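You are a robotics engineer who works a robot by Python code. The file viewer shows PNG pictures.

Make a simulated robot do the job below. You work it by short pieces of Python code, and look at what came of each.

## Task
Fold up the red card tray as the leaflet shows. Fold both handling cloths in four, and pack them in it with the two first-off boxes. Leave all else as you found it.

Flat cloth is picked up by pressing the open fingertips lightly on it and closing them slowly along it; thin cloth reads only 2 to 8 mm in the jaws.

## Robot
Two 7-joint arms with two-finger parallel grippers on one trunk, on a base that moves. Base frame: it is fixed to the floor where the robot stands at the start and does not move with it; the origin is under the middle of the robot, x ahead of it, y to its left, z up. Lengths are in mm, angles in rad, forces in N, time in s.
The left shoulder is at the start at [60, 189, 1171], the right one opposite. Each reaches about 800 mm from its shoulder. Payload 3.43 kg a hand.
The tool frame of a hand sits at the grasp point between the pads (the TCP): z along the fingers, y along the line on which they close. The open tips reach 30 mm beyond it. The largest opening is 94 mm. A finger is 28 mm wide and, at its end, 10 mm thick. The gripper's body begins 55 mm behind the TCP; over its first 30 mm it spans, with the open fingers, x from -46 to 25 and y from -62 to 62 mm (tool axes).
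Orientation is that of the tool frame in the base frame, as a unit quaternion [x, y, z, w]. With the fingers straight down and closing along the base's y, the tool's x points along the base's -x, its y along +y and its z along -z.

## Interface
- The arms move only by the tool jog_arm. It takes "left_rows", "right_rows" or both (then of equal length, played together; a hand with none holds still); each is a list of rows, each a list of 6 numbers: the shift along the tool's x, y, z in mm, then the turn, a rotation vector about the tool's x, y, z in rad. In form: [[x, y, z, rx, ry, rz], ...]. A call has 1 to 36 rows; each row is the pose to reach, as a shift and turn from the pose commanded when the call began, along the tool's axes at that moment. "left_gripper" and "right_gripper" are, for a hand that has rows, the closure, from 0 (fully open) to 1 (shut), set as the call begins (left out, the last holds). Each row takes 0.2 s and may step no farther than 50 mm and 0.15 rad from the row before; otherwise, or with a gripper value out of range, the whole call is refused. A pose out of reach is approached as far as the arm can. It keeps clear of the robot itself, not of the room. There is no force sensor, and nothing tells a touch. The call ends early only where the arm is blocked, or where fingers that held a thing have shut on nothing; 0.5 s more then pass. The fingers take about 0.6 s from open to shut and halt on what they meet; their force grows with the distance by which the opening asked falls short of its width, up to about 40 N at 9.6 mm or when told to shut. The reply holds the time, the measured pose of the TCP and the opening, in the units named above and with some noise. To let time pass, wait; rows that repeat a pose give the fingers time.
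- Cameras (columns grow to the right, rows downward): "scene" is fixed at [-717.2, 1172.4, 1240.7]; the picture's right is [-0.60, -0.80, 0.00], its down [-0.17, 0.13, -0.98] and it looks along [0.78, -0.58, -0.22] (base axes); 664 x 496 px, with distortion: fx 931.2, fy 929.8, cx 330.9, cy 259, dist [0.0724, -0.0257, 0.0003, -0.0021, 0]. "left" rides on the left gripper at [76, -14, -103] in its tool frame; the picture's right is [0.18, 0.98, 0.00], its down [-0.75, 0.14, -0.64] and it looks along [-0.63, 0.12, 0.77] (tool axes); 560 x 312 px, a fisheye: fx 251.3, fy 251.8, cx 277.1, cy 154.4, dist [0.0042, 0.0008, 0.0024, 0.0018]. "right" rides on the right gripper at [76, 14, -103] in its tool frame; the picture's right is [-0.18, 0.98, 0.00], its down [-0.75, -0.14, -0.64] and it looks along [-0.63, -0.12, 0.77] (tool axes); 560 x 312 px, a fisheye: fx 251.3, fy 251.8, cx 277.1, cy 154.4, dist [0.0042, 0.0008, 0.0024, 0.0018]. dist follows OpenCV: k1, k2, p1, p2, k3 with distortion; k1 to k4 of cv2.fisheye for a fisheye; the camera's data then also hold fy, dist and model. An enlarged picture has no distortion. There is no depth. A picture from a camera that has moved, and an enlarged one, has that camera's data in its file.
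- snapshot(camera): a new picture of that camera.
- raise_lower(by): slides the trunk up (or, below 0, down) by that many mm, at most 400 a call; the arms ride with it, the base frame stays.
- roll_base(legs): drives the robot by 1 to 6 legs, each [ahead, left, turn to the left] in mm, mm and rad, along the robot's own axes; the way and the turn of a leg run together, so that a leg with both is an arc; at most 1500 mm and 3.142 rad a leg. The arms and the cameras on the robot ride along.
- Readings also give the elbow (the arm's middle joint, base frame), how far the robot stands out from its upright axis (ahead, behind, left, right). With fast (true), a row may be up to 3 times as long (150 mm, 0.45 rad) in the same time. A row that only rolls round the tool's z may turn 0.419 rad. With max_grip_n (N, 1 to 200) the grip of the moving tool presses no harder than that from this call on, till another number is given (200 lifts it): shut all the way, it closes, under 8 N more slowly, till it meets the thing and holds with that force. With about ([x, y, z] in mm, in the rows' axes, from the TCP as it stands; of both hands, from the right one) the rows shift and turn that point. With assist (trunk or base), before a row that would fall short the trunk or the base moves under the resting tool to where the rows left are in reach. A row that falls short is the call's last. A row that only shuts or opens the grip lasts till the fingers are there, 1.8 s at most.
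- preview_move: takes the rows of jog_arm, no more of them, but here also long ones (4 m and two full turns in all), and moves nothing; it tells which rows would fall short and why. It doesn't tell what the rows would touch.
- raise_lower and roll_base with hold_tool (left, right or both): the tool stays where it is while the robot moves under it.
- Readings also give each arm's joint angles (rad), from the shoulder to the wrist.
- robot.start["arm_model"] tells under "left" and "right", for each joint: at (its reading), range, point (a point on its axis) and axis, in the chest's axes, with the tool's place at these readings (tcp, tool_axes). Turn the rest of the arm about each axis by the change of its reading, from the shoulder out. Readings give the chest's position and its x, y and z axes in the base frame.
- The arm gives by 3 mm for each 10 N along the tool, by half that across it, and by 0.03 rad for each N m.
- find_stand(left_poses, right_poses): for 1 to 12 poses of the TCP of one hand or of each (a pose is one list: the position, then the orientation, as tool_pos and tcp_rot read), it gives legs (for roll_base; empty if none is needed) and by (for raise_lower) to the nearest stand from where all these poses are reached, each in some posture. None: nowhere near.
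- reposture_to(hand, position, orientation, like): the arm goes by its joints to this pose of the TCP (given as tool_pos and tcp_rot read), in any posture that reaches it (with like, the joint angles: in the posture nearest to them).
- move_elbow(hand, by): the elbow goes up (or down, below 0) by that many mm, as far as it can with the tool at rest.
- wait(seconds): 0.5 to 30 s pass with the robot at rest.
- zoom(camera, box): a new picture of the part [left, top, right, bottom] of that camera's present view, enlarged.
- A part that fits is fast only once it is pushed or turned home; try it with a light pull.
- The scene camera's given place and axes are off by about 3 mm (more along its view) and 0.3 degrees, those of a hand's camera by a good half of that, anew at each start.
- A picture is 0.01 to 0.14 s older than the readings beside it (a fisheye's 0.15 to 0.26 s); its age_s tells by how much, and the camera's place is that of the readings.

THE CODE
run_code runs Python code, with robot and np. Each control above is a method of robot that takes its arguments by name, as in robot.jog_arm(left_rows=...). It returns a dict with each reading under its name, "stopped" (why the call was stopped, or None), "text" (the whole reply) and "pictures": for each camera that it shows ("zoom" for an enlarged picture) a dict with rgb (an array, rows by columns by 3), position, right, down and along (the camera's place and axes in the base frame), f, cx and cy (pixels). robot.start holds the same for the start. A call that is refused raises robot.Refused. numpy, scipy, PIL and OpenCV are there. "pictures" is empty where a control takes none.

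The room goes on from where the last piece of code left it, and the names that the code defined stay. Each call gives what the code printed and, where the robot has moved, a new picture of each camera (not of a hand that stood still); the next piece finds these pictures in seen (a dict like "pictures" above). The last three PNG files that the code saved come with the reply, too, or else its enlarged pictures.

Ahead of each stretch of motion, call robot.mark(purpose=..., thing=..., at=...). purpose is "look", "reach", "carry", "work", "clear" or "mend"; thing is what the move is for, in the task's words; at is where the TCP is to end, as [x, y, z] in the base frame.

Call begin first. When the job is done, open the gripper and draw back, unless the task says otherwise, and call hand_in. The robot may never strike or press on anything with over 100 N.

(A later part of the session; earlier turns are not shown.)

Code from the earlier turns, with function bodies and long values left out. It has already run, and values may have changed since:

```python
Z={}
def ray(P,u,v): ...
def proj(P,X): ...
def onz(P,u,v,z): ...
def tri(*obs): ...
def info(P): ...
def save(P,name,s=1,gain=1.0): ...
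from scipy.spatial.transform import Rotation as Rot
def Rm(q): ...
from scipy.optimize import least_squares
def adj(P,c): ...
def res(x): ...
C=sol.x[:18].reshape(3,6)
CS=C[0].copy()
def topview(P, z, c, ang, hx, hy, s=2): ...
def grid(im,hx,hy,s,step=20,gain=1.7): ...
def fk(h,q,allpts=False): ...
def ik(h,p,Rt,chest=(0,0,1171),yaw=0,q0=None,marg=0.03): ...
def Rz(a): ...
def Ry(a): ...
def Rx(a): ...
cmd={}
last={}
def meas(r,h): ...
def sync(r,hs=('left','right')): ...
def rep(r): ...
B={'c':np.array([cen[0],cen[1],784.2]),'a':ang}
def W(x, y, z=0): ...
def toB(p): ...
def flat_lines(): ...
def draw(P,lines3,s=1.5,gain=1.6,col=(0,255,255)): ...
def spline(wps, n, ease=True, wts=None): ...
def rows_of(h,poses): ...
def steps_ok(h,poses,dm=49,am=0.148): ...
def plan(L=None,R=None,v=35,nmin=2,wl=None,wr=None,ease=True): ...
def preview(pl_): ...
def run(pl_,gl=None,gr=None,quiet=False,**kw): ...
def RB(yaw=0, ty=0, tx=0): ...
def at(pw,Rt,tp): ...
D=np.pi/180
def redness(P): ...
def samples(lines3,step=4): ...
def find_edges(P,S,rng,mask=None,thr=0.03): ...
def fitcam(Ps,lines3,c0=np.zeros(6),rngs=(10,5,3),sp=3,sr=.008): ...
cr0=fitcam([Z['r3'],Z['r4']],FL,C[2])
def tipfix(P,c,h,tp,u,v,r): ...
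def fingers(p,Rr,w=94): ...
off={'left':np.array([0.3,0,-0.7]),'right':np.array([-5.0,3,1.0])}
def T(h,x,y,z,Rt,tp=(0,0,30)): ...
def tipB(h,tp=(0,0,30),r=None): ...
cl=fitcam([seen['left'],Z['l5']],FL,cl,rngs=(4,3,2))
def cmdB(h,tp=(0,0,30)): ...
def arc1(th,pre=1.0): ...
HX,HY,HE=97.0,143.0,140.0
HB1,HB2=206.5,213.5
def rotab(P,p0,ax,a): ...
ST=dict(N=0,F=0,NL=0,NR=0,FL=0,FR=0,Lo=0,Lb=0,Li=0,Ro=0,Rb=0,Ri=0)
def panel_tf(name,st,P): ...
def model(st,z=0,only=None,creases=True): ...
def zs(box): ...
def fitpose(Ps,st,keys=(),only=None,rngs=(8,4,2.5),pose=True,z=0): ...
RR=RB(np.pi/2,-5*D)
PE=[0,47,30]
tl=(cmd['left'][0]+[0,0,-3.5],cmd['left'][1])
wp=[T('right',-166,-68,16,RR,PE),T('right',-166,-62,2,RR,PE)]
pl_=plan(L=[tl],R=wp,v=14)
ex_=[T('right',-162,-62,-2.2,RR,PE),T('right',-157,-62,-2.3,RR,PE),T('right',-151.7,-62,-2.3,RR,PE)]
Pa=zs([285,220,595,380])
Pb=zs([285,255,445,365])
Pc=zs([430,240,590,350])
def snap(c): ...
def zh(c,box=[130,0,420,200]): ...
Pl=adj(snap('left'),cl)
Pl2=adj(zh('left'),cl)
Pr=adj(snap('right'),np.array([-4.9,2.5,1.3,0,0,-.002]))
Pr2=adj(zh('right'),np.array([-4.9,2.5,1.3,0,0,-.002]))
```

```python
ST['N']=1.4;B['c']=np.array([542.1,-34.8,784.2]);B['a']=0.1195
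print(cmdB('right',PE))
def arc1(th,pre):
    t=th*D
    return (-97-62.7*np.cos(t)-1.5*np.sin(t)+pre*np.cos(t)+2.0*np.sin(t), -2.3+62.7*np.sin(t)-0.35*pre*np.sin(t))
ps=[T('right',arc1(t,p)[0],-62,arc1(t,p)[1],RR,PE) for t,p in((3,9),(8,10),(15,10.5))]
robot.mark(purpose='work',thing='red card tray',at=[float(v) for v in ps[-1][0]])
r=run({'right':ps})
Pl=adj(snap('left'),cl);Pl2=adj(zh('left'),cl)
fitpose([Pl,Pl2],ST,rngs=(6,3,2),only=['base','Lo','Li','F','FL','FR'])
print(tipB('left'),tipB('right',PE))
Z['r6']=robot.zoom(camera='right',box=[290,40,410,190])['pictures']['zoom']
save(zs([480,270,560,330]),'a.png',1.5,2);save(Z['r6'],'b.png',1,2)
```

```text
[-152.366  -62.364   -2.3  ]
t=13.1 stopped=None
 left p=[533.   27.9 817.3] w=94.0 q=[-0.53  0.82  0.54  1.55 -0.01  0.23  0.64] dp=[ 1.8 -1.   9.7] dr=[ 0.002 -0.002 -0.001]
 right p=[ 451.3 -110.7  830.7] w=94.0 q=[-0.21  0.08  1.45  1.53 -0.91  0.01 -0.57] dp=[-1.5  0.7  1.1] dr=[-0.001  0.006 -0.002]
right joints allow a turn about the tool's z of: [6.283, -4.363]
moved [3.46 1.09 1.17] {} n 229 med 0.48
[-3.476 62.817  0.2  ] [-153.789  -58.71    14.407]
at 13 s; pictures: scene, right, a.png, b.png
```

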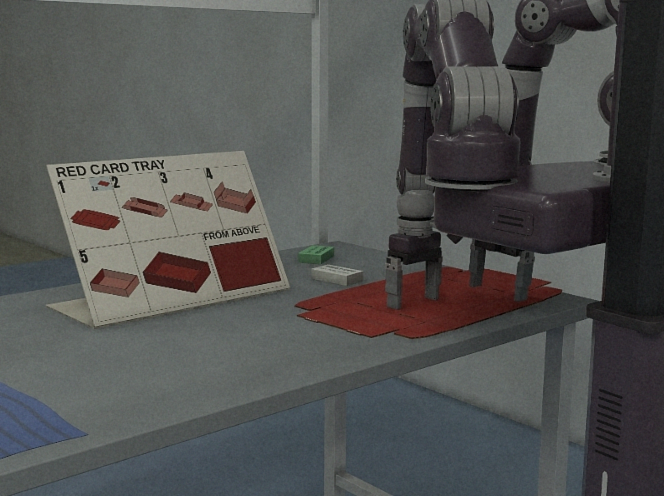

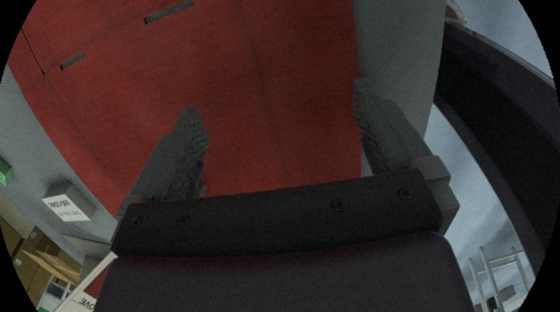

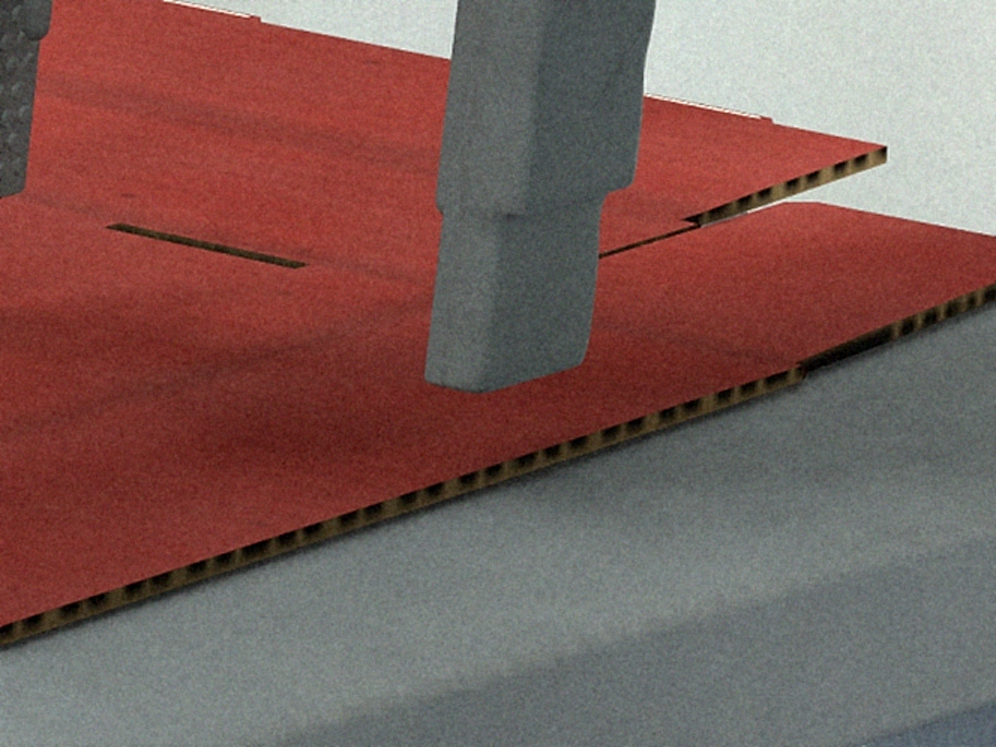

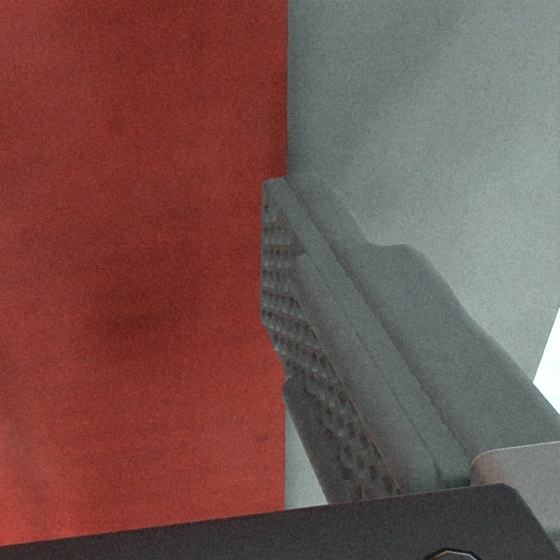

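```python
ZT=781.2
Pa=zs([285,220,595,380])
e1=[onz(adj(Z['r4'],cr0),u/1.5,v/1.5,ZT-20) for u,v in[(0,373),(420,211),(839,47)]]
print('silhouette r4',np.round(e1,1))
print('corner',onz(adj(Z['r1'],C[2]),16,159,ZT),onz(adj(Z['r1'],C[2]),80,291,ZT), onz(adj(Z['r1'],C[2]),555,28,ZT),onz(adj(Z['l1'],C[1]),560,48,ZT),onz(adj(Z['l1'],C[1]),205,12,ZT))
print('scene',onz(adj(Z['c2'],CS),660,284,ZT),onz(adj(Z['c2'],CS),478,241,ZT),onz(adj(Z['f'],CS),0,428,ZT),onz(adj(Z['d'],CS),351,103,ZT))
print(B,tipB('left'))
# reach tests, as if the base stood dx further back
def pv(h,poses,dx=0,dy=0,dz=0):
    ps=[(p+np.array([dx,dy,dz]),Rr) for p,Rr in poses]
    print(robot.preview_move(**{h+'_rows':rows_of(h,ps)})['text'])
Bsave=dict(B);B['c']=np.array([445.,-40,784.2])
for dx in(150,180,210):
  for tilt in(35,45):
    Rt=RB(np.pi/2,-tilt*D);g=T('right',-146,-80,-22,Rt,PE)
    q,e=ik('right',g[0],g[1],chest=(150-dx,30,1171));print(dx,tilt,g[0].round(),q.round(2),round(e,1),end=' ')
    pv('right',[T('right',-190,-90,30,Rt,PE),g],dx)
B.update(Bsave)
```

```text
silhouette r4 [[ 333.9 -130.6  761.2]
 [ 322.5   69.6  761.2]
 [ 313.7  214.2  761.2]]
corner [ 348.557 -281.944  781.2  ] [ 419.087 -279.502  781.2  ] [336.277 -60.738 781.2  ] [314.847 219.261 781.2  ] [329.43   68.831 781.2  ]
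scene [ 345.939 -279.566  781.2  ] [ 414.848 -276.369  781.2  ] [276.507 878.513 781.2  ] [1100.871 -231.537  781.2  ]
{'c': array([545.562, -33.712, 784.2  ]), 'a': np.float64(0.13999924619481202)} [-3.476 62.817  0.2  ]
150 35 [ 338. -139.  812.] [-0.02  0.61  1.12  1.83 -0.08 -1.03 -1.63] 0.0 right hand would fall short: row 1, 2 (row 1: joint 3 at its end (1 is at the shoulder); short by 49.0 mm and 0.471 rad; another posture of the arm reaches the last pose; with assist the robot looks for a place from which the rows are in reach)
150 45 [ 329. -140.  815.] [ 0.01  0.63  1.3   1.73 -0.11 -1.3  -1.65] 0.0 right hand would fall short: row 1, 2 (row 1: the arm would meet the robot's body; short by 27.0 mm and 0.314 rad; the last pose is in reach with the trunk moved by 50.0 mm; with assist the robot looks for a place from which the rows are in reach)
180 35 [ 338. -139.  812.] [-0.02  0.65  1.02  1.81 -0.09 -0.95 -1.62] 0.0 every row is in reach
180 45 [ 329. -140.  815.] [ 0.01  0.67  1.19  1.73 -0.11 -1.22 -1.64] 0.0 right hand would fall short: row 1, 2 (row 1: joint 3 at its end (1 is at the shoulder); short by 54.0 mm and 0.628 rad; another posture of the arm reaches the last pose; with assist the robot looks for a place from which the rows are in reach)
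210 35 [ 338. -139.  812.] [-0.01  0.7   0.93  1.77 -0.09 -0.87 -1.61] 0.0 every row is in reach
210 45 [ 329. -140.  815.] [ 0.01  0.71  1.08  1.72 -0.12 -1.15 -1.63] 0.0 every row is in reach
at 13 s; pictures: scene, 075_zoom.png
```

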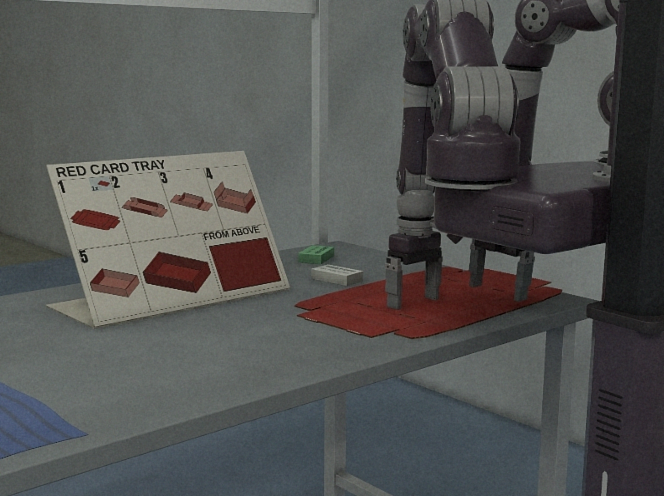

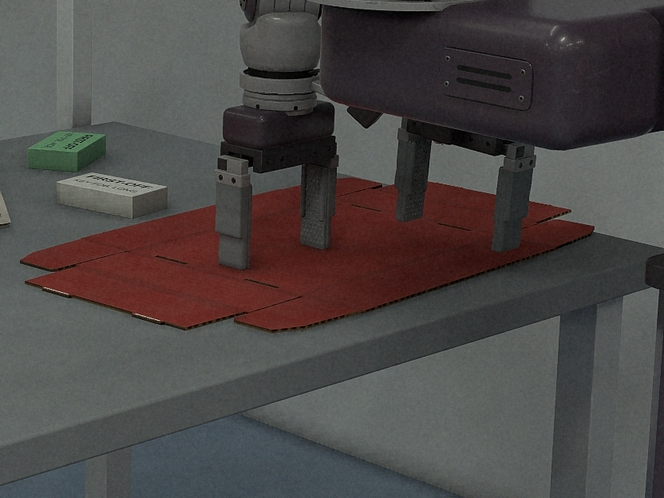

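```python
p0,R0l=cmd['left']
L=[(p0+[-8,0,4.5],R0l),(p0+[-102,-5,4.5],R0l)]
pr,Rr_=cmd['right']
Rt=RB(np.pi/2,-5*D)
Rw=[(pr+[10,-45,35],Rt)]
pl_=plan(L=L,R=Rw,v=16,wl=[14,94])
print(len(pl_['left']));preview(pl_)
robot.mark(purpose='carry',thing='red card tray',at=[float(v) for v in L[-1][0]])
r=run(pl_)
B['c']=B['c']+[-100,-5,0]
Pl=adj(snap('left'),cl);Pl2=adj(zh('left'),cl)
save(draw(Pl,model(ST),2),'a.png')
```

```text
9
preview: every row is in reach
t=15.3 stopped=None
 left p=[430.2  23.2 816.7] w=94.0 q=[-0.73  0.68  0.68  1.79  0.06 -0.01  0.76] dp=[ 1.  -0.7  4.6] dr=[ 0.002  0.    -0.005]
 right p=[ 462.3 -156.3  865.4] w=94.0 q=[-0.    0.11  1.19  1.77 -1.02 -0.01 -0.69] dp=[-0.5  0.1  0.8] dr=[0.002 0.005 0.005]
left joints allow a turn about the tool's z of: [6.283, -4.887] right joints allow a turn about the tool's z of: [4.538, -4.014]
at 15 s; pictures: scene, right, left, a.png
```

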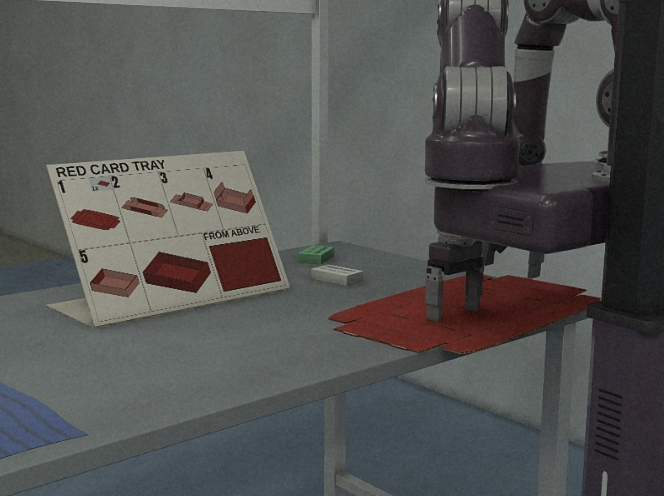

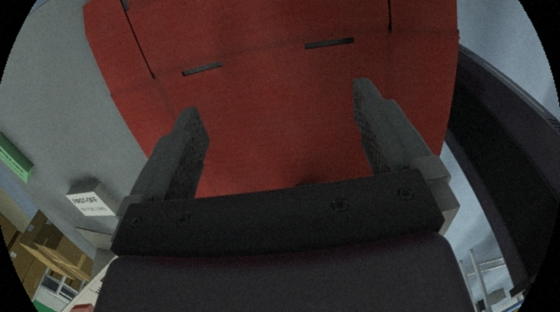

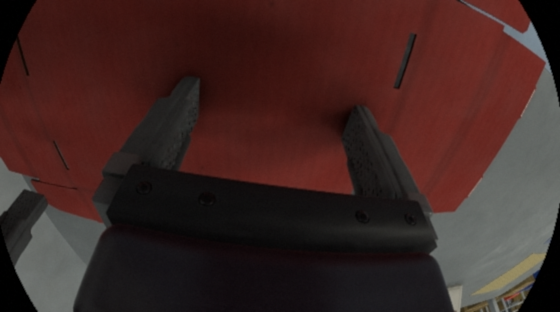

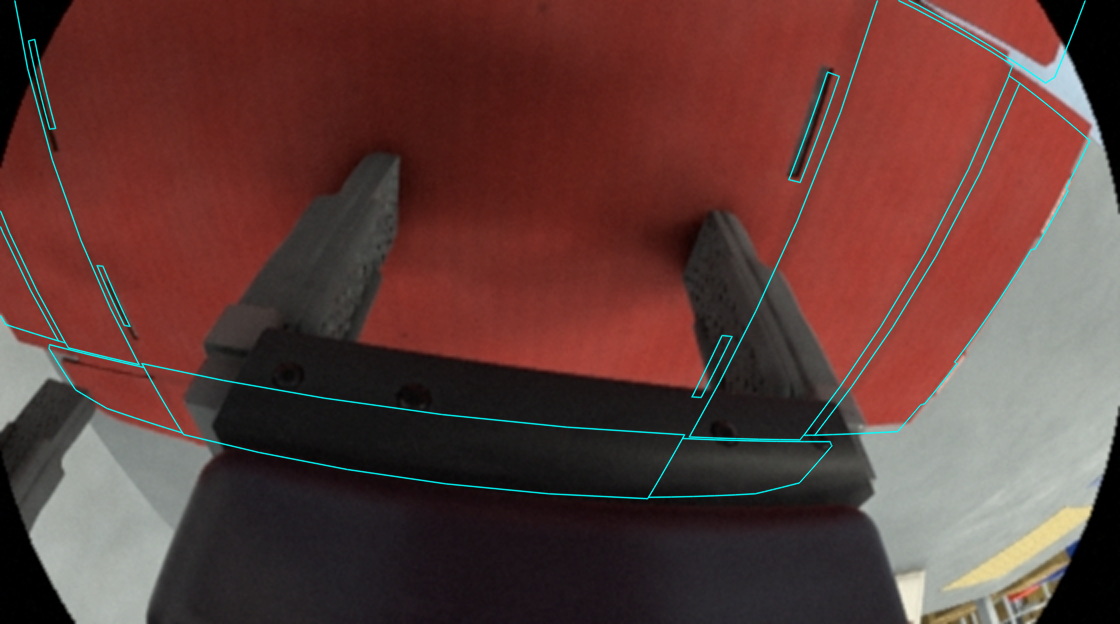

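```python
B['a']+=0.05;B['c']=B['c']+[4,-1,0]
fitpose([Pl,Pl2],ST,rngs=(10,5,3,2));print(B)
def edge_x(y): return 347.5-0.061*(y+281)
def edge_y(x): return -281+0.063*(x-347)
for yb in(-140,-80,-40,0,140):
    p=W(-159.7,yb);print(yb,p.round(),'overhang',round(edge_x(p[1])-p[0],1))
Pa=zs([320,230,610,380])
save(draw(Pl,model(ST),2),'a.png');save(draw(Pa,model(ST)),'b.png');print(tipB('left'))
```

```text
moved [-0.71  1.05 -0.9 ] {} n 276 med 0.54
{'c': array([448.854, -38.66 , 784.2  ]), 'a': np.float64(0.17430642653371126)}
-140 [ 316. -204.  784.] overhang 27.0
-80 [ 305. -145.  784.] overhang 33.8
-40 [ 299. -106.  784.] overhang 38.3
0 [292. -66. 784.] overhang 42.8
140 [267.  72. 784.] overhang 58.7
[-7.335 64.217 -0.4  ]
at 15 s; pictures: a.png, b.png
```

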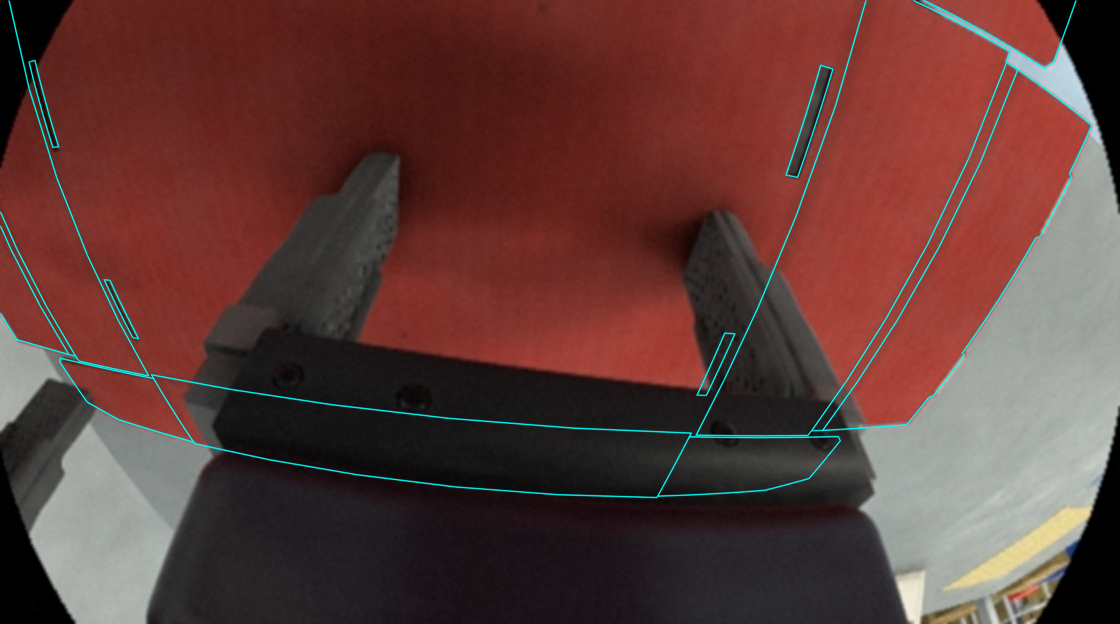

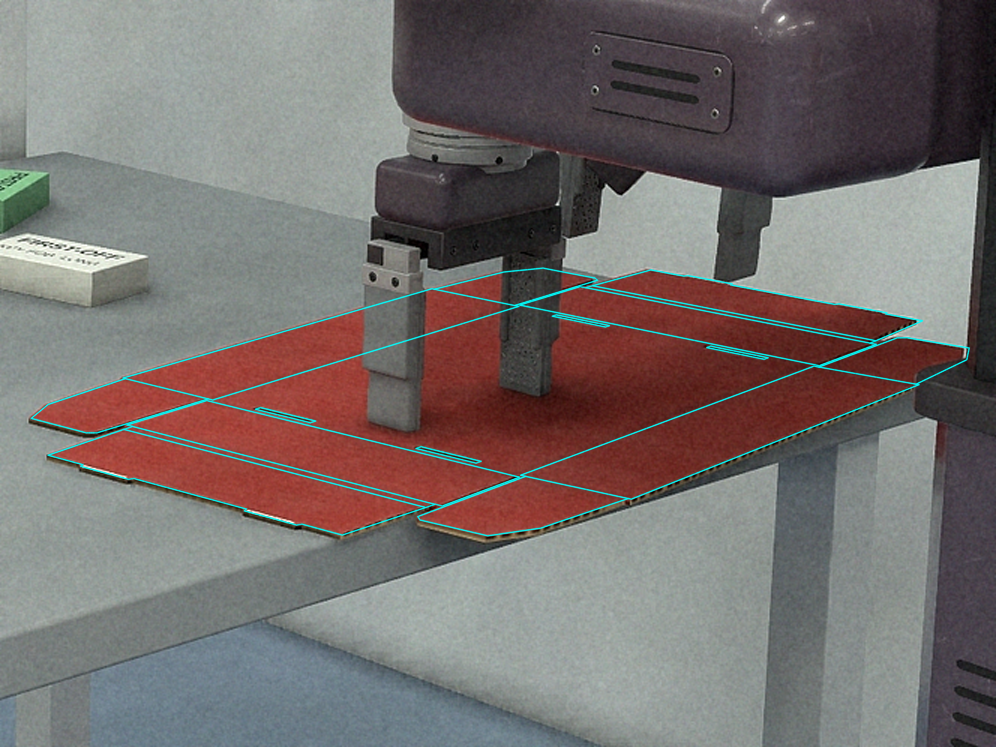

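```python
robot.mark(purpose='reach',thing='red card tray',at=[272,-156,865])
r=robot.roll_base(legs=[[-190,0,0]],hold_tool='left')
rep(r);print(r['chest position'],r['robot x, y, heading'])
Pl=adj(snap('left'),cl);Pl2=adj(zh('left'),cl)
fitpose([Pl,Pl2],ST,rngs=(8,5,3,2));print(B,tipB('left'))
save(draw(Pl,model(ST),2),'a.png')
```

```text
t=19.7 stopped=None
 left p=[427.2  22.6 818.1] w=94.0 q=[-0.44  1.04  0.34  1.29 -0.    0.48  0.54] dp=[-2.  -1.3  6. ] dr=[ 0.002  0.    -0.003]
 right p=[ 268.  -155.9  865.3] w=94.0 q=[-0.    0.11  1.19  1.76 -1.02 -0.01 -0.69] dp=[-194.8    0.5    0.7] dr=[0.002 0.005 0.003]
[-42.5, 29.9, 1171.3] [-46.4, 30.5, 0.001]
moved [-1.65  0.55  0.21] {} n 282 med 0.5
{'c': array([447.203, -38.107, 784.2  ]), 'a': np.float64(0.17790616677807)} [-8.636 63.349  1.   ]
at 20 s; pictures: scene, right, a.png
```

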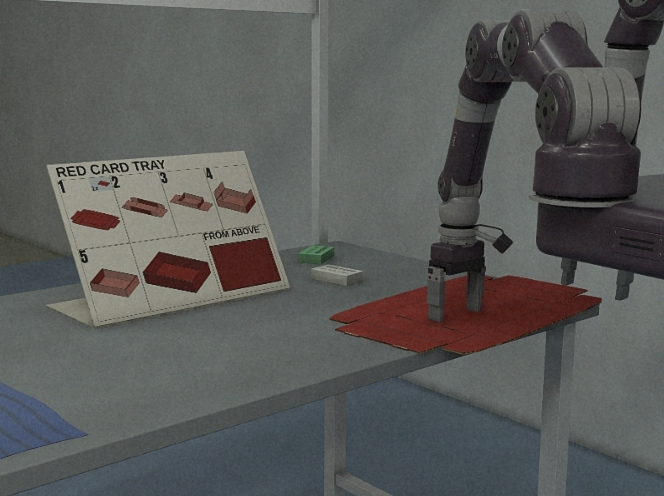

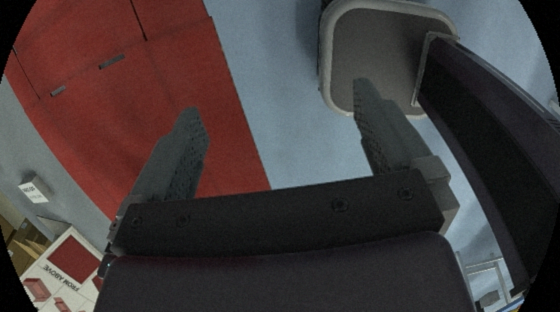

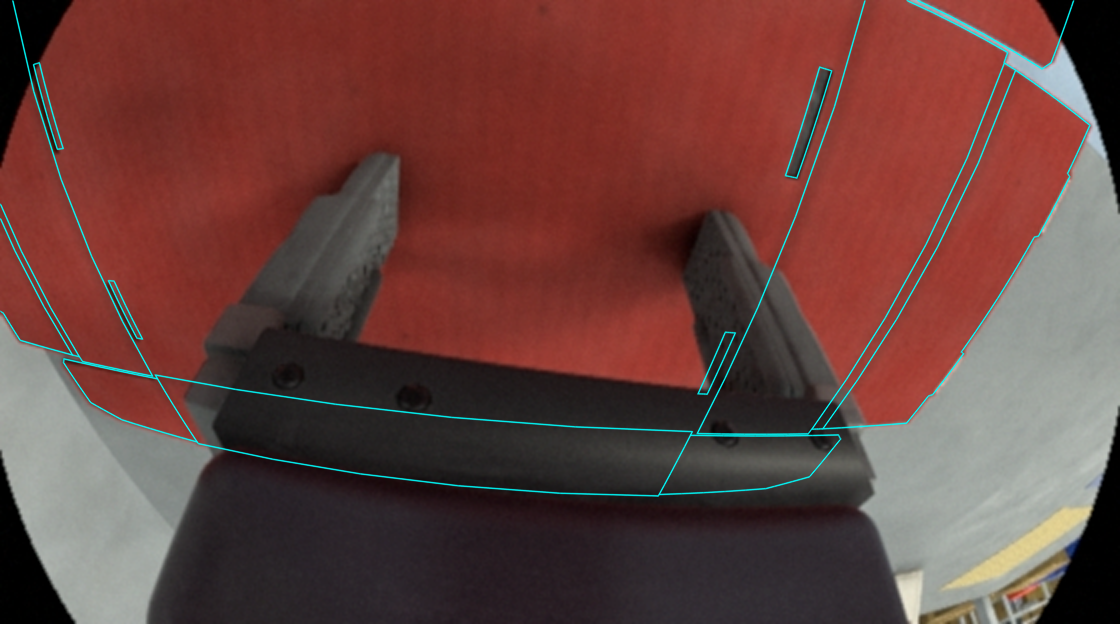

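```python
r=last['r'];sync(r);print(r['chest axes'])
tl=(cmd['left'][0]+[0,0,-6],cmd['left'][1])
YB=-66
def Rn(t): return RB(np.pi/2,-t*D)
wp=[T('right',-183,-85,12,Rn(28),PE),T('right',-166,YB,-15,Rn(40),PE),T('right',-151,YB,-19,Rn(40),PE)]
pl_=plan(L=[tl],R=wp,v=22,nmin=8)
print(len(pl_['right']))
for p,Rr in pl_['right']: print((toB(p+Rr@np.array(PE))+off['right']).round(),(toB(p+Rr@np.array([0,-47,30]))+off['right']).round())
preview(pl_)
```

```text
[[1.0, -0.0027, -0.0008], [0.0027, 1.0, 0.0005], [0.0008, -0.0005, 1.0]]
8
[-235.  -81.   45.] [-142.  -84.   58.]
[-219.  -84.   38.] [-128.  -86.   59.]
[-202.  -85.   29.] [-113.  -87.   59.]
[-188.  -86.   18.] [-103.  -86.   57.]
[-179.  -82.    6.] [-99. -82.  54.]
[-171.  -71.   -8.] [-96. -71.  48.]
[-164.  -65.  -16.] [-92. -65.  44.]
[-151.  -66.  -19.] [-79. -66.  41.]
preview: every row is in reach
at 20 s; pictures: scene
```

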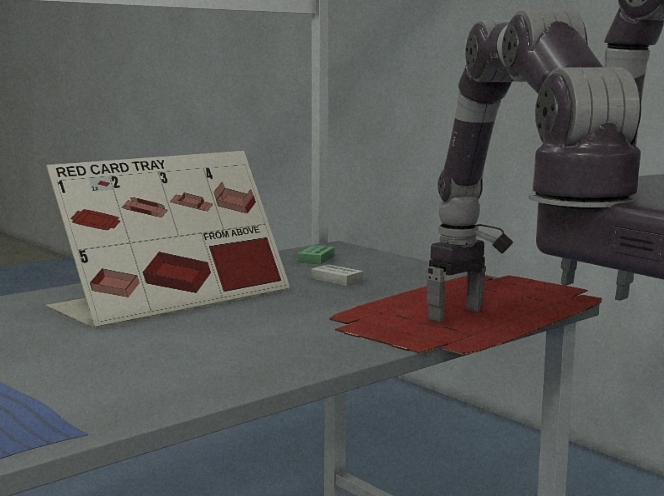

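```python
robot.mark(purpose='reach',thing='red card tray',at=[float(v) for v in wp[-1][0]])
r=run(pl_);print(r['chest axes'],r['chest position'])
print(tipB('left'),tipB('right',PE))
Pc=zs([500,240,640,345])
save(draw(Pc,model(ST)+fingers(*meas(r,'right'))),'a.png');save(zh('right'),'b.png',1.3,1.7)
```

```text
t=21.9 stopped=None
 left p=[427.4  22.6 818.1] w=94.0 q=[-0.44  1.05  0.32  1.3   0.    0.48  0.54] dp=[0.2 0.  6. ] dr=[-0.     0.002  0.   ]
 right p=[ 333.1 -128.9  817.4] w=94.0 q=[-0.04  0.27  1.56  1.44 -0.11 -0.82 -1.6 ] dp=[ 0.6 -0.1  0.6] dr=[-0.004  0.003 -0.003]
left joints allow a turn about the tool's z of: [3.491, -2.443] right joints allow a turn about the tool's z of: [4.538, -1.396]
[[1.0, -0.0028, -0.0001], [0.0028, 1.0, 0.0003], [0.0001, -0.0003, 1.0]] [-43.2, 30.1, 1169.0]
[-8.499 63.321  1.   ] [-150.566  -66.286  -18.337]
at 22 s; pictures: scene, right, a.png, b.png
```

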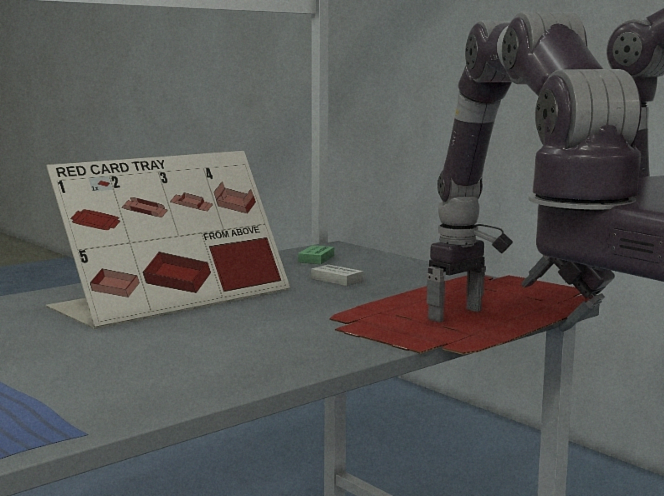

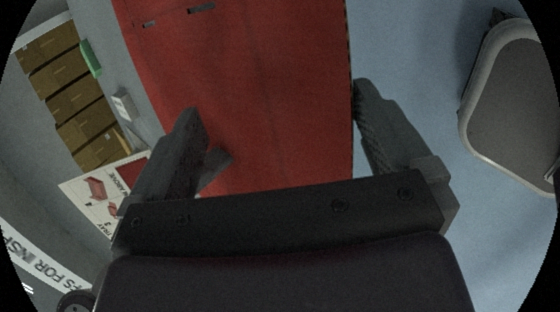

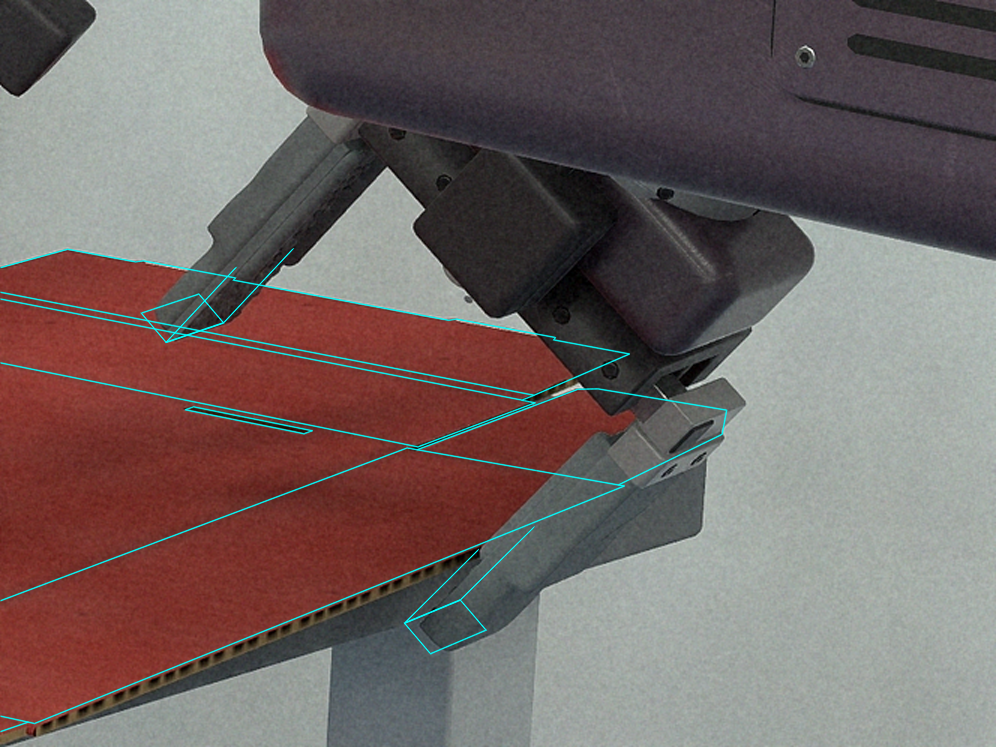

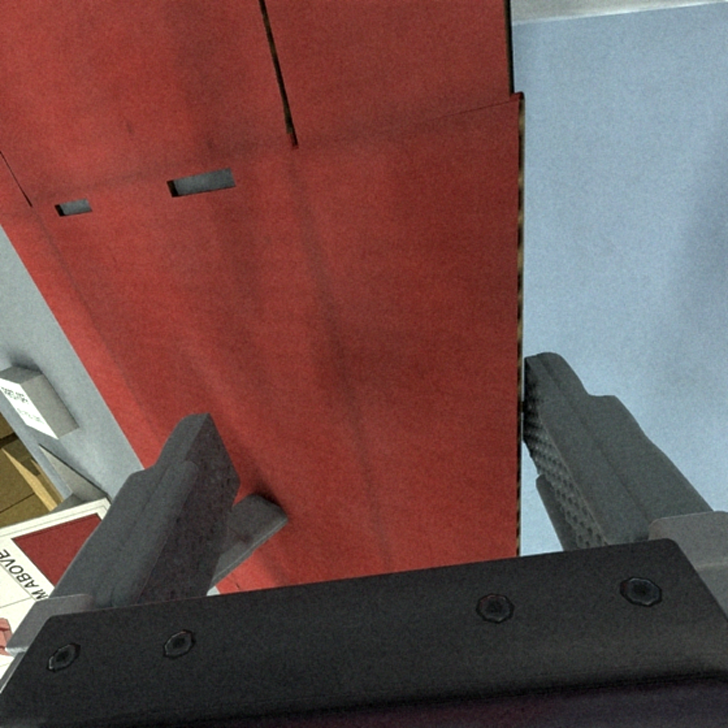

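```python
def wallpose(th,tau,s,yb,h='right',push=0.):
    # pad carries the near wall's outer corner s mm from the pad's end; past parallel the pad's end pushes on the wall's face
    t=th*D;u=tau*D
    dw=np.array([-np.cos(t),np.sin(t)]);nw=np.array([np.sin(t),np.cos(t)])
    H=np.array([-HX,-1.5])
    if th+tau<=90: p=H+62.7*dw-1.5*nw+s*np.array([np.sin(u),-np.cos(u)])
    else: p=H+(62.7-s)*dw-1.5*nw
    p=p+push*nw
    return T(h,p[0],yb,p[1],Rn(tau),PE)
ths=[1,7,15,25,35,45,55]
ps=[wallpose(t,np.interp(t,[0,75,100],[40,15,0]),np.interp(t,[0,60],[20,14]),YB) for t in ths]
preview({'right':ps})
robot.mark(purpose='work',thing='red card tray',at=[float(v) for v in ps[-1][0]])
r=run({'right':ps})
print(tipB('left'),tipB('right',PE))
ST['N']=55
Pl=adj(snap('left'),cl);Pl2=adj(zh('left'),cl)
fitpose([Pl,Pl2],ST,rngs=(8,5,3,2),only=['base','Lo','Li','F','FL','FR']);print(B)
Pa=zs([320,220,640,380])
save(draw(Pa,model(ST)),'a.png');save(zh('right'),'b.png',1.3,1.7)
```

```text
preview: every row is in reach
t=24.0 stopped=None
 left p=[430.6  21.6 818.1] w=94.0 q=[-0.44  1.05  0.35  1.26 -0.    0.48  0.55] dp=[ 3.4 -1.   6. ] dr=[ 0.    -0.004  0.006]
 right p=[ 367.9 -123.2  862.2] w=94.0 q=[-0.09  0.24  1.21  1.53 -0.14 -0.2  -1.52] dp=[-2.  -1.1 -1.2] dr=[-0.006  0.006  0.003]
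right joints allow a turn about the tool's z of: [4.538, -3.491]
[-5.348 61.747  1.   ] [-131.339  -67.034   34.604]
moved [7.59 1.47 1.87] {} n 213 med 0.49
{'c': array([454.794, -36.64 , 784.2  ]), 'a': np.float64(0.2104692464287466)}
at 24 s; pictures: scene, right, left, a.png, b.png
```

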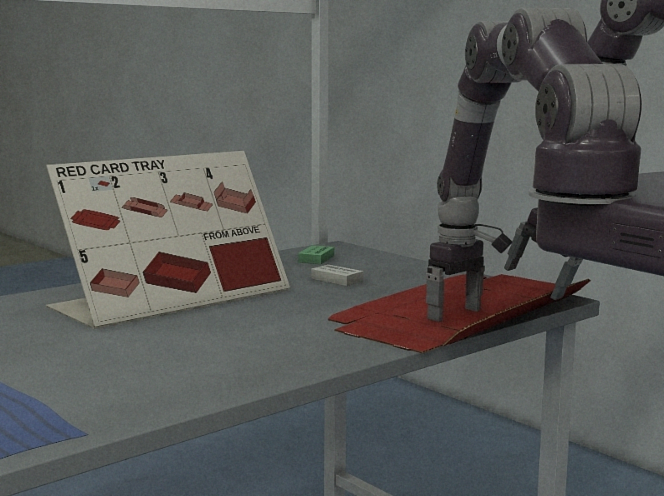

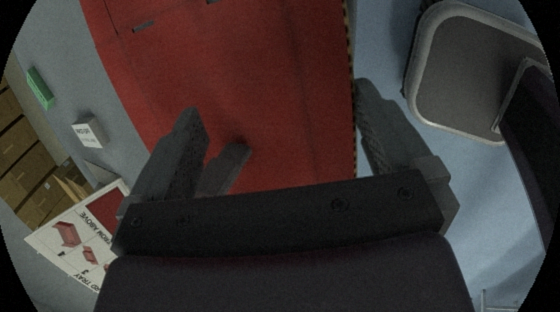

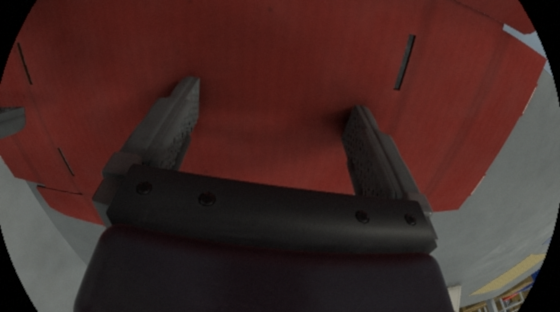

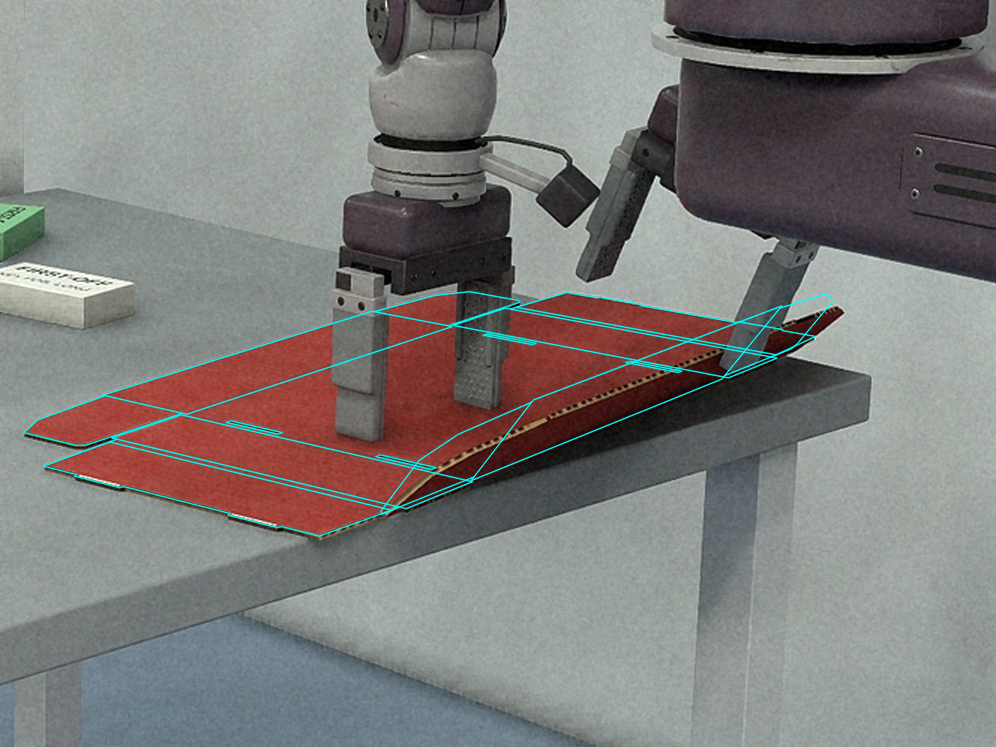

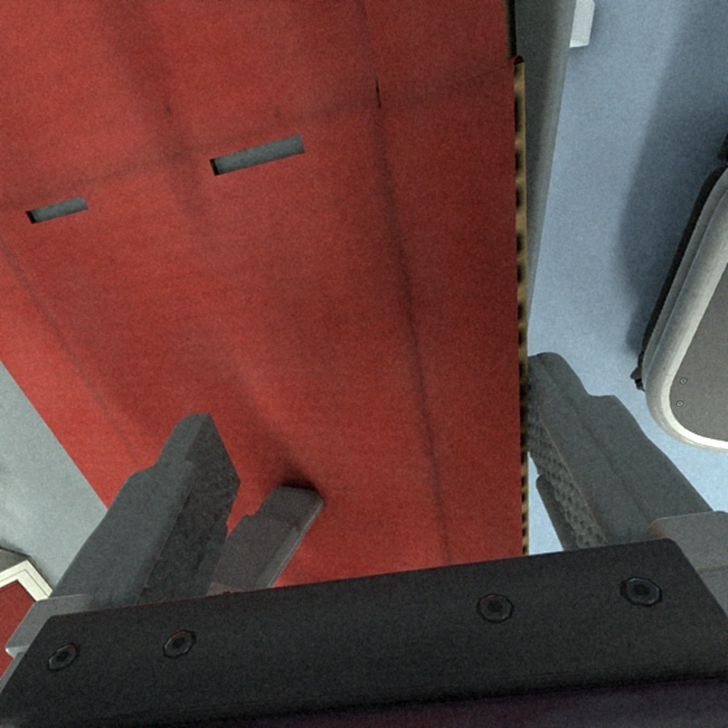

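```python
ST['N']=40
Pb=zs([330,280,500,370]);Pc=zs([480,250,620,355])
fitpose([Pb,Pc],ST,keys=('N',),pose=False,only=['N','NL'],rngs=(12,6,3))
print(tipB('right',PE))
a1=zs([520,270,590,322])
r=robot.wait(seconds=1.0);rep(r)
a2=zs([520,270,590,322])
save(np.hstack([a1['rgb'],a2['rgb']]),'a.png',1,2)
save(draw(Pb,model(ST)),'b.png')
```

```text
moved [-0. -0.  0.] {'N': np.float64(42.1)} n 108 med 0.47
[-141.282  -62.742   34.604]
t=25.0 stopped=None
 left p=[430.6  21.6 818.1] w=94.0 q=[-0.44  1.05  0.35  1.26 -0.    0.48  0.55] dp=[ 3.4 -1.   6. ] dr=[ 0.    -0.004  0.006]
 right p=[ 368.1 -123.4  862.2] w=94.0 q=[-0.09  0.24  1.2   1.53 -0.15 -0.2  -1.51] dp=[-1.8 -1.3 -1.2] dr=[-0.004  0.008  0.   ]
at 25 s; pictures: scene, a.png, b.png
```

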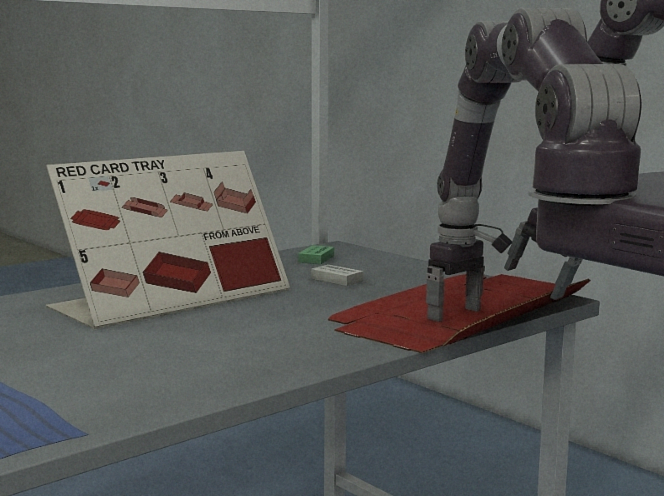

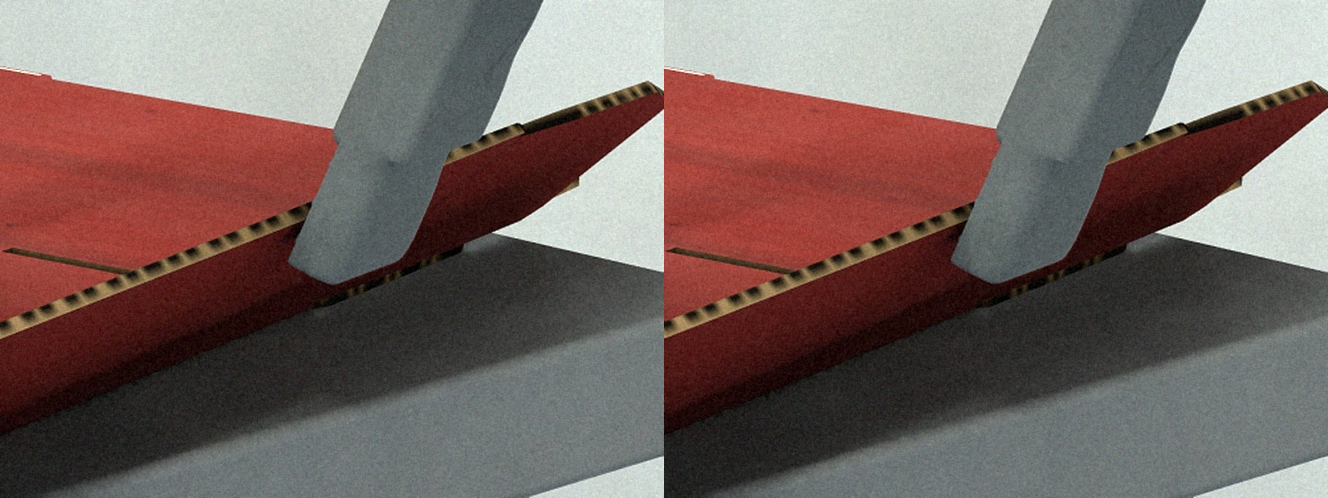

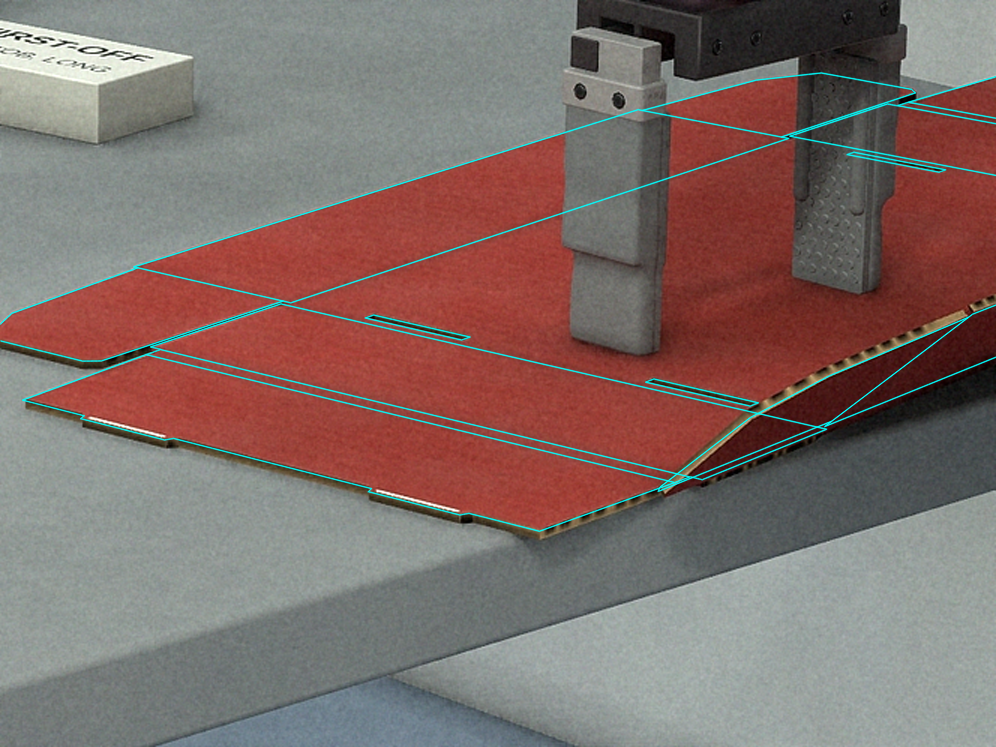

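```python
tl=(cmd['left'][0]+[1.5,0,-5],cmd['left'][1])
YB=-63
spec=[(44,23,6,2),(53,23,8,3),(64,21,11,3.5),(75,15,13,4),(85,9,14,4)]
ps=[wallpose(t,tau,s,YB,push=pu) for t,tau,s,pu in spec]
pl_={'right':[cmd['right']]+ps,'left':[tl]*6}
for p,Rr in pl_['right']: print((toB(p+Rr@np.array(PE))+off['right']).round(1))
preview(pl_)
robot.mark(purpose='work',thing='red card tray',at=[float(v) for v in ps[-1][0]])
r=run(pl_);print(r['chest axes'],r['chest position'])
ST['N']=80
Pl=adj(snap('left'),cl);Pl2=adj(zh('left'),cl)
fitpose([Pl,Pl2],ST,rngs=(8,5,3,2),only=['base','Lo','Li','F','FL','FR']);print(B)
print(tipB('left'),tipB('right',PE))
Pa=zs([320,220,640,380])
save(draw(Pa,model(ST)),'a.png');save(zh('right'),'b.png',1.3,1.7)
```

```text
[-138.7  -61.8   35.5]
[-139.4  -63.    36.9]
[-130.4  -63.    42.1]
[-118.7  -63.    45.5]
[-107.4  -63.    47.2]
[-98.8 -63.   47.2]
preview: every row is in reach
t=28.5 stopped=None
 left p=[431.5  21.4 818.1] w=93.6 q=[-0.44  1.06  0.34  1.25 -0.    0.49  0.55] dp=[ 2.8 -1.2 11. ] dr=[ 0.    -0.002  0.008]
 right p=[ 413.3 -112.5  864.8] w=94.0 q=[-0.12  1.   -0.07  2.02 -0.61  0.01 -1.05] dp=[-4.7 -0.5 -2. ] dr=[-0.022 -0.018 -0.001]
left joints allow a turn about the tool's z of: [3.491, -2.443] right joints allow a turn about the tool's z of: [3.142, -1.222]
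[[1.0, -0.0028, 0.0005], [0.0028, 1.0, 0.0006], [-0.0005, -0.0006, 1.0]] [-43.6, 29.8, 1174.9]
moved [2.68 0.4  0.92] {} n 192 med 0.5
{'c': array([457.478, -36.238, 784.2  ]), 'a': np.float64(0.226486983298778)}
[-12.002  62.048   1.   ] [-106.744  -61.644   44.706]
at 28 s; pictures: scene, right, a.png, b.png
```

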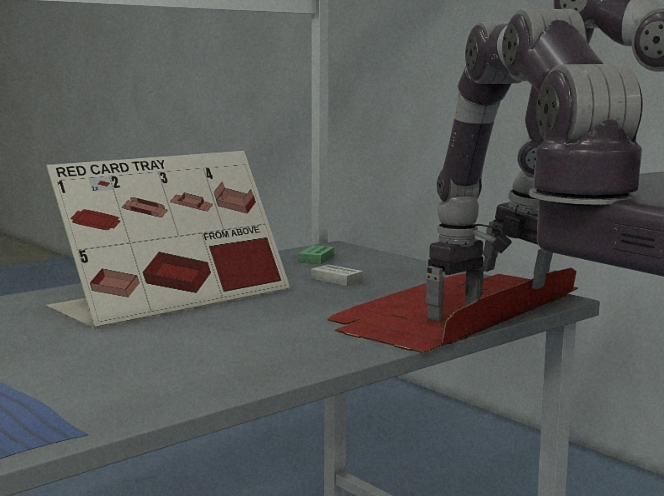

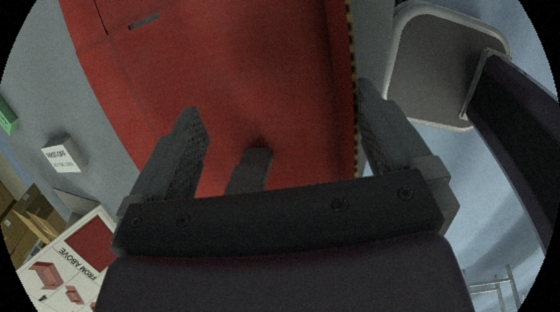

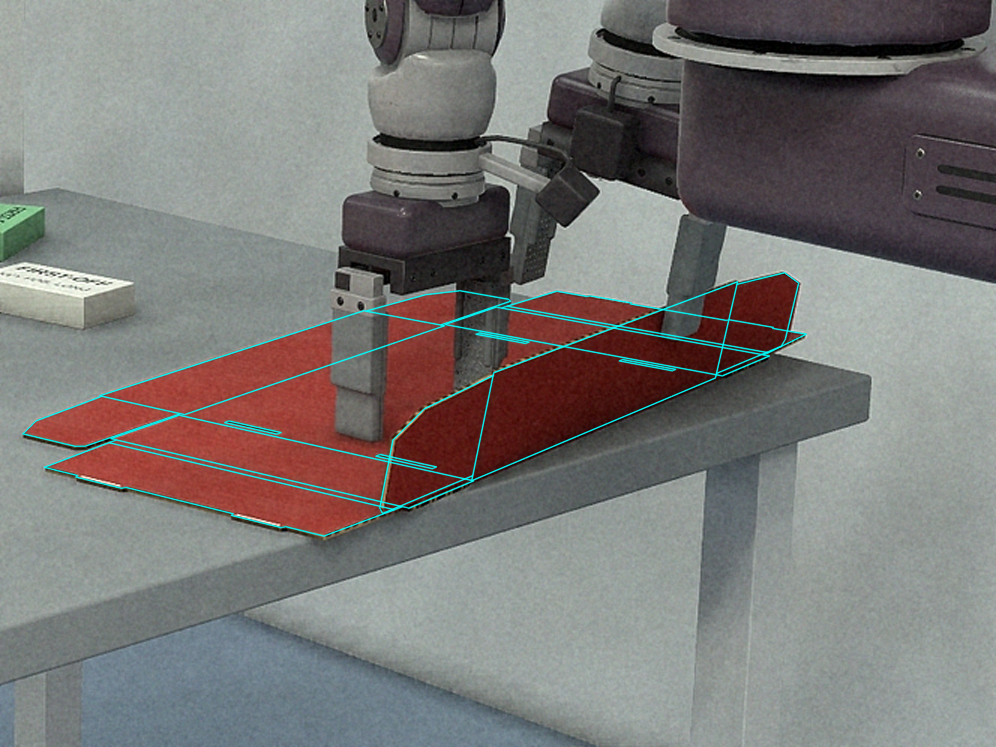

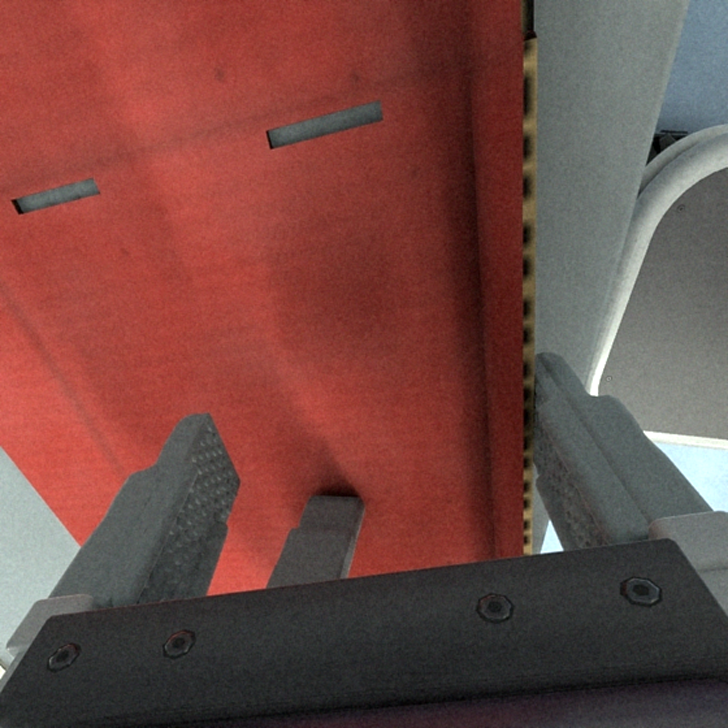

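```python
YB=-63
spec=[(90,7,14,4),(101,4,14,4),(110,2,14,4),(116,2,14,4)]
ps=[wallpose(t,tau,s,YB,push=pu) for t,tau,s,pu in spec]
pl_={'right':ps}
for p,Rr in pl_['right']: print((toB(p+Rr@np.array(PE))+off['right']).round(1))
preview(pl_)
robot.mark(purpose='work',thing='red card tray',at=[float(v) for v in ps[-1][0]])
r=run(pl_);print(r['chest axes'],r['chest position'])
ST['N']=113
Pl=adj(snap('left'),cl);Pl2=adj(zh('left'),cl)
fitpose([Pl,Pl2],ST,rngs=(8,5,3,2),only=['base','Lo','Li','F','FL','FR']);print(B)
print(tipB('left'),tipB('right',PE))
Pb=zs([370,270,530,370])
fitpose([Pb],ST,keys=('N',),pose=False,only=['N','NL'],rngs=(12,6,3))
save(draw(Pb,model(ST)),'a.png')
```

```text
[-94.5 -63.   47.2]
[-85.3 -63.   45.8]
[-78.  -63.   43.4]
[-73.4 -63.   41.2]
preview: every row is in reach
t=29.7 stopped=None
 left p=[431.8  21.4 818.1] w=93.6 q=[-0.44  1.04  0.34  1.26 -0.    0.49  0.55] dp=[ 3.1 -1.2 11. ] dr=[ 0.    -0.004  0.006]
 right p=[ 448.4 -106.4  856.3] w=94.0 q=[-0.12  1.14 -0.17  1.78  0.01  0.38 -1.69] dp=[-2.3 -0.9  0.9] dr=[-0.003  0.012  0.002]
right joints allow a turn about the tool's z of: [2.618, -1.222]
[[1.0, -0.0027, 0.0002], [0.0027, 1.0, 0.0005], [-0.0002, -0.0005, 1.0]] [-43.2, 29.7, 1168.5]
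moved [2.65 0.86 1.01] {} n 150 med 0.44
{'c': array([460.125, -35.379, 784.2  ]), 'a': np.float64(0.2441466840149085)}
[-13.33   61.978   1.   ] [-80.143 -62.334  42.636]
moved [ 0.  0. -0.] {'N': np.float64(113.4)} n 101 med 0.49
at 30 s; pictures: scene, right, a.png
```

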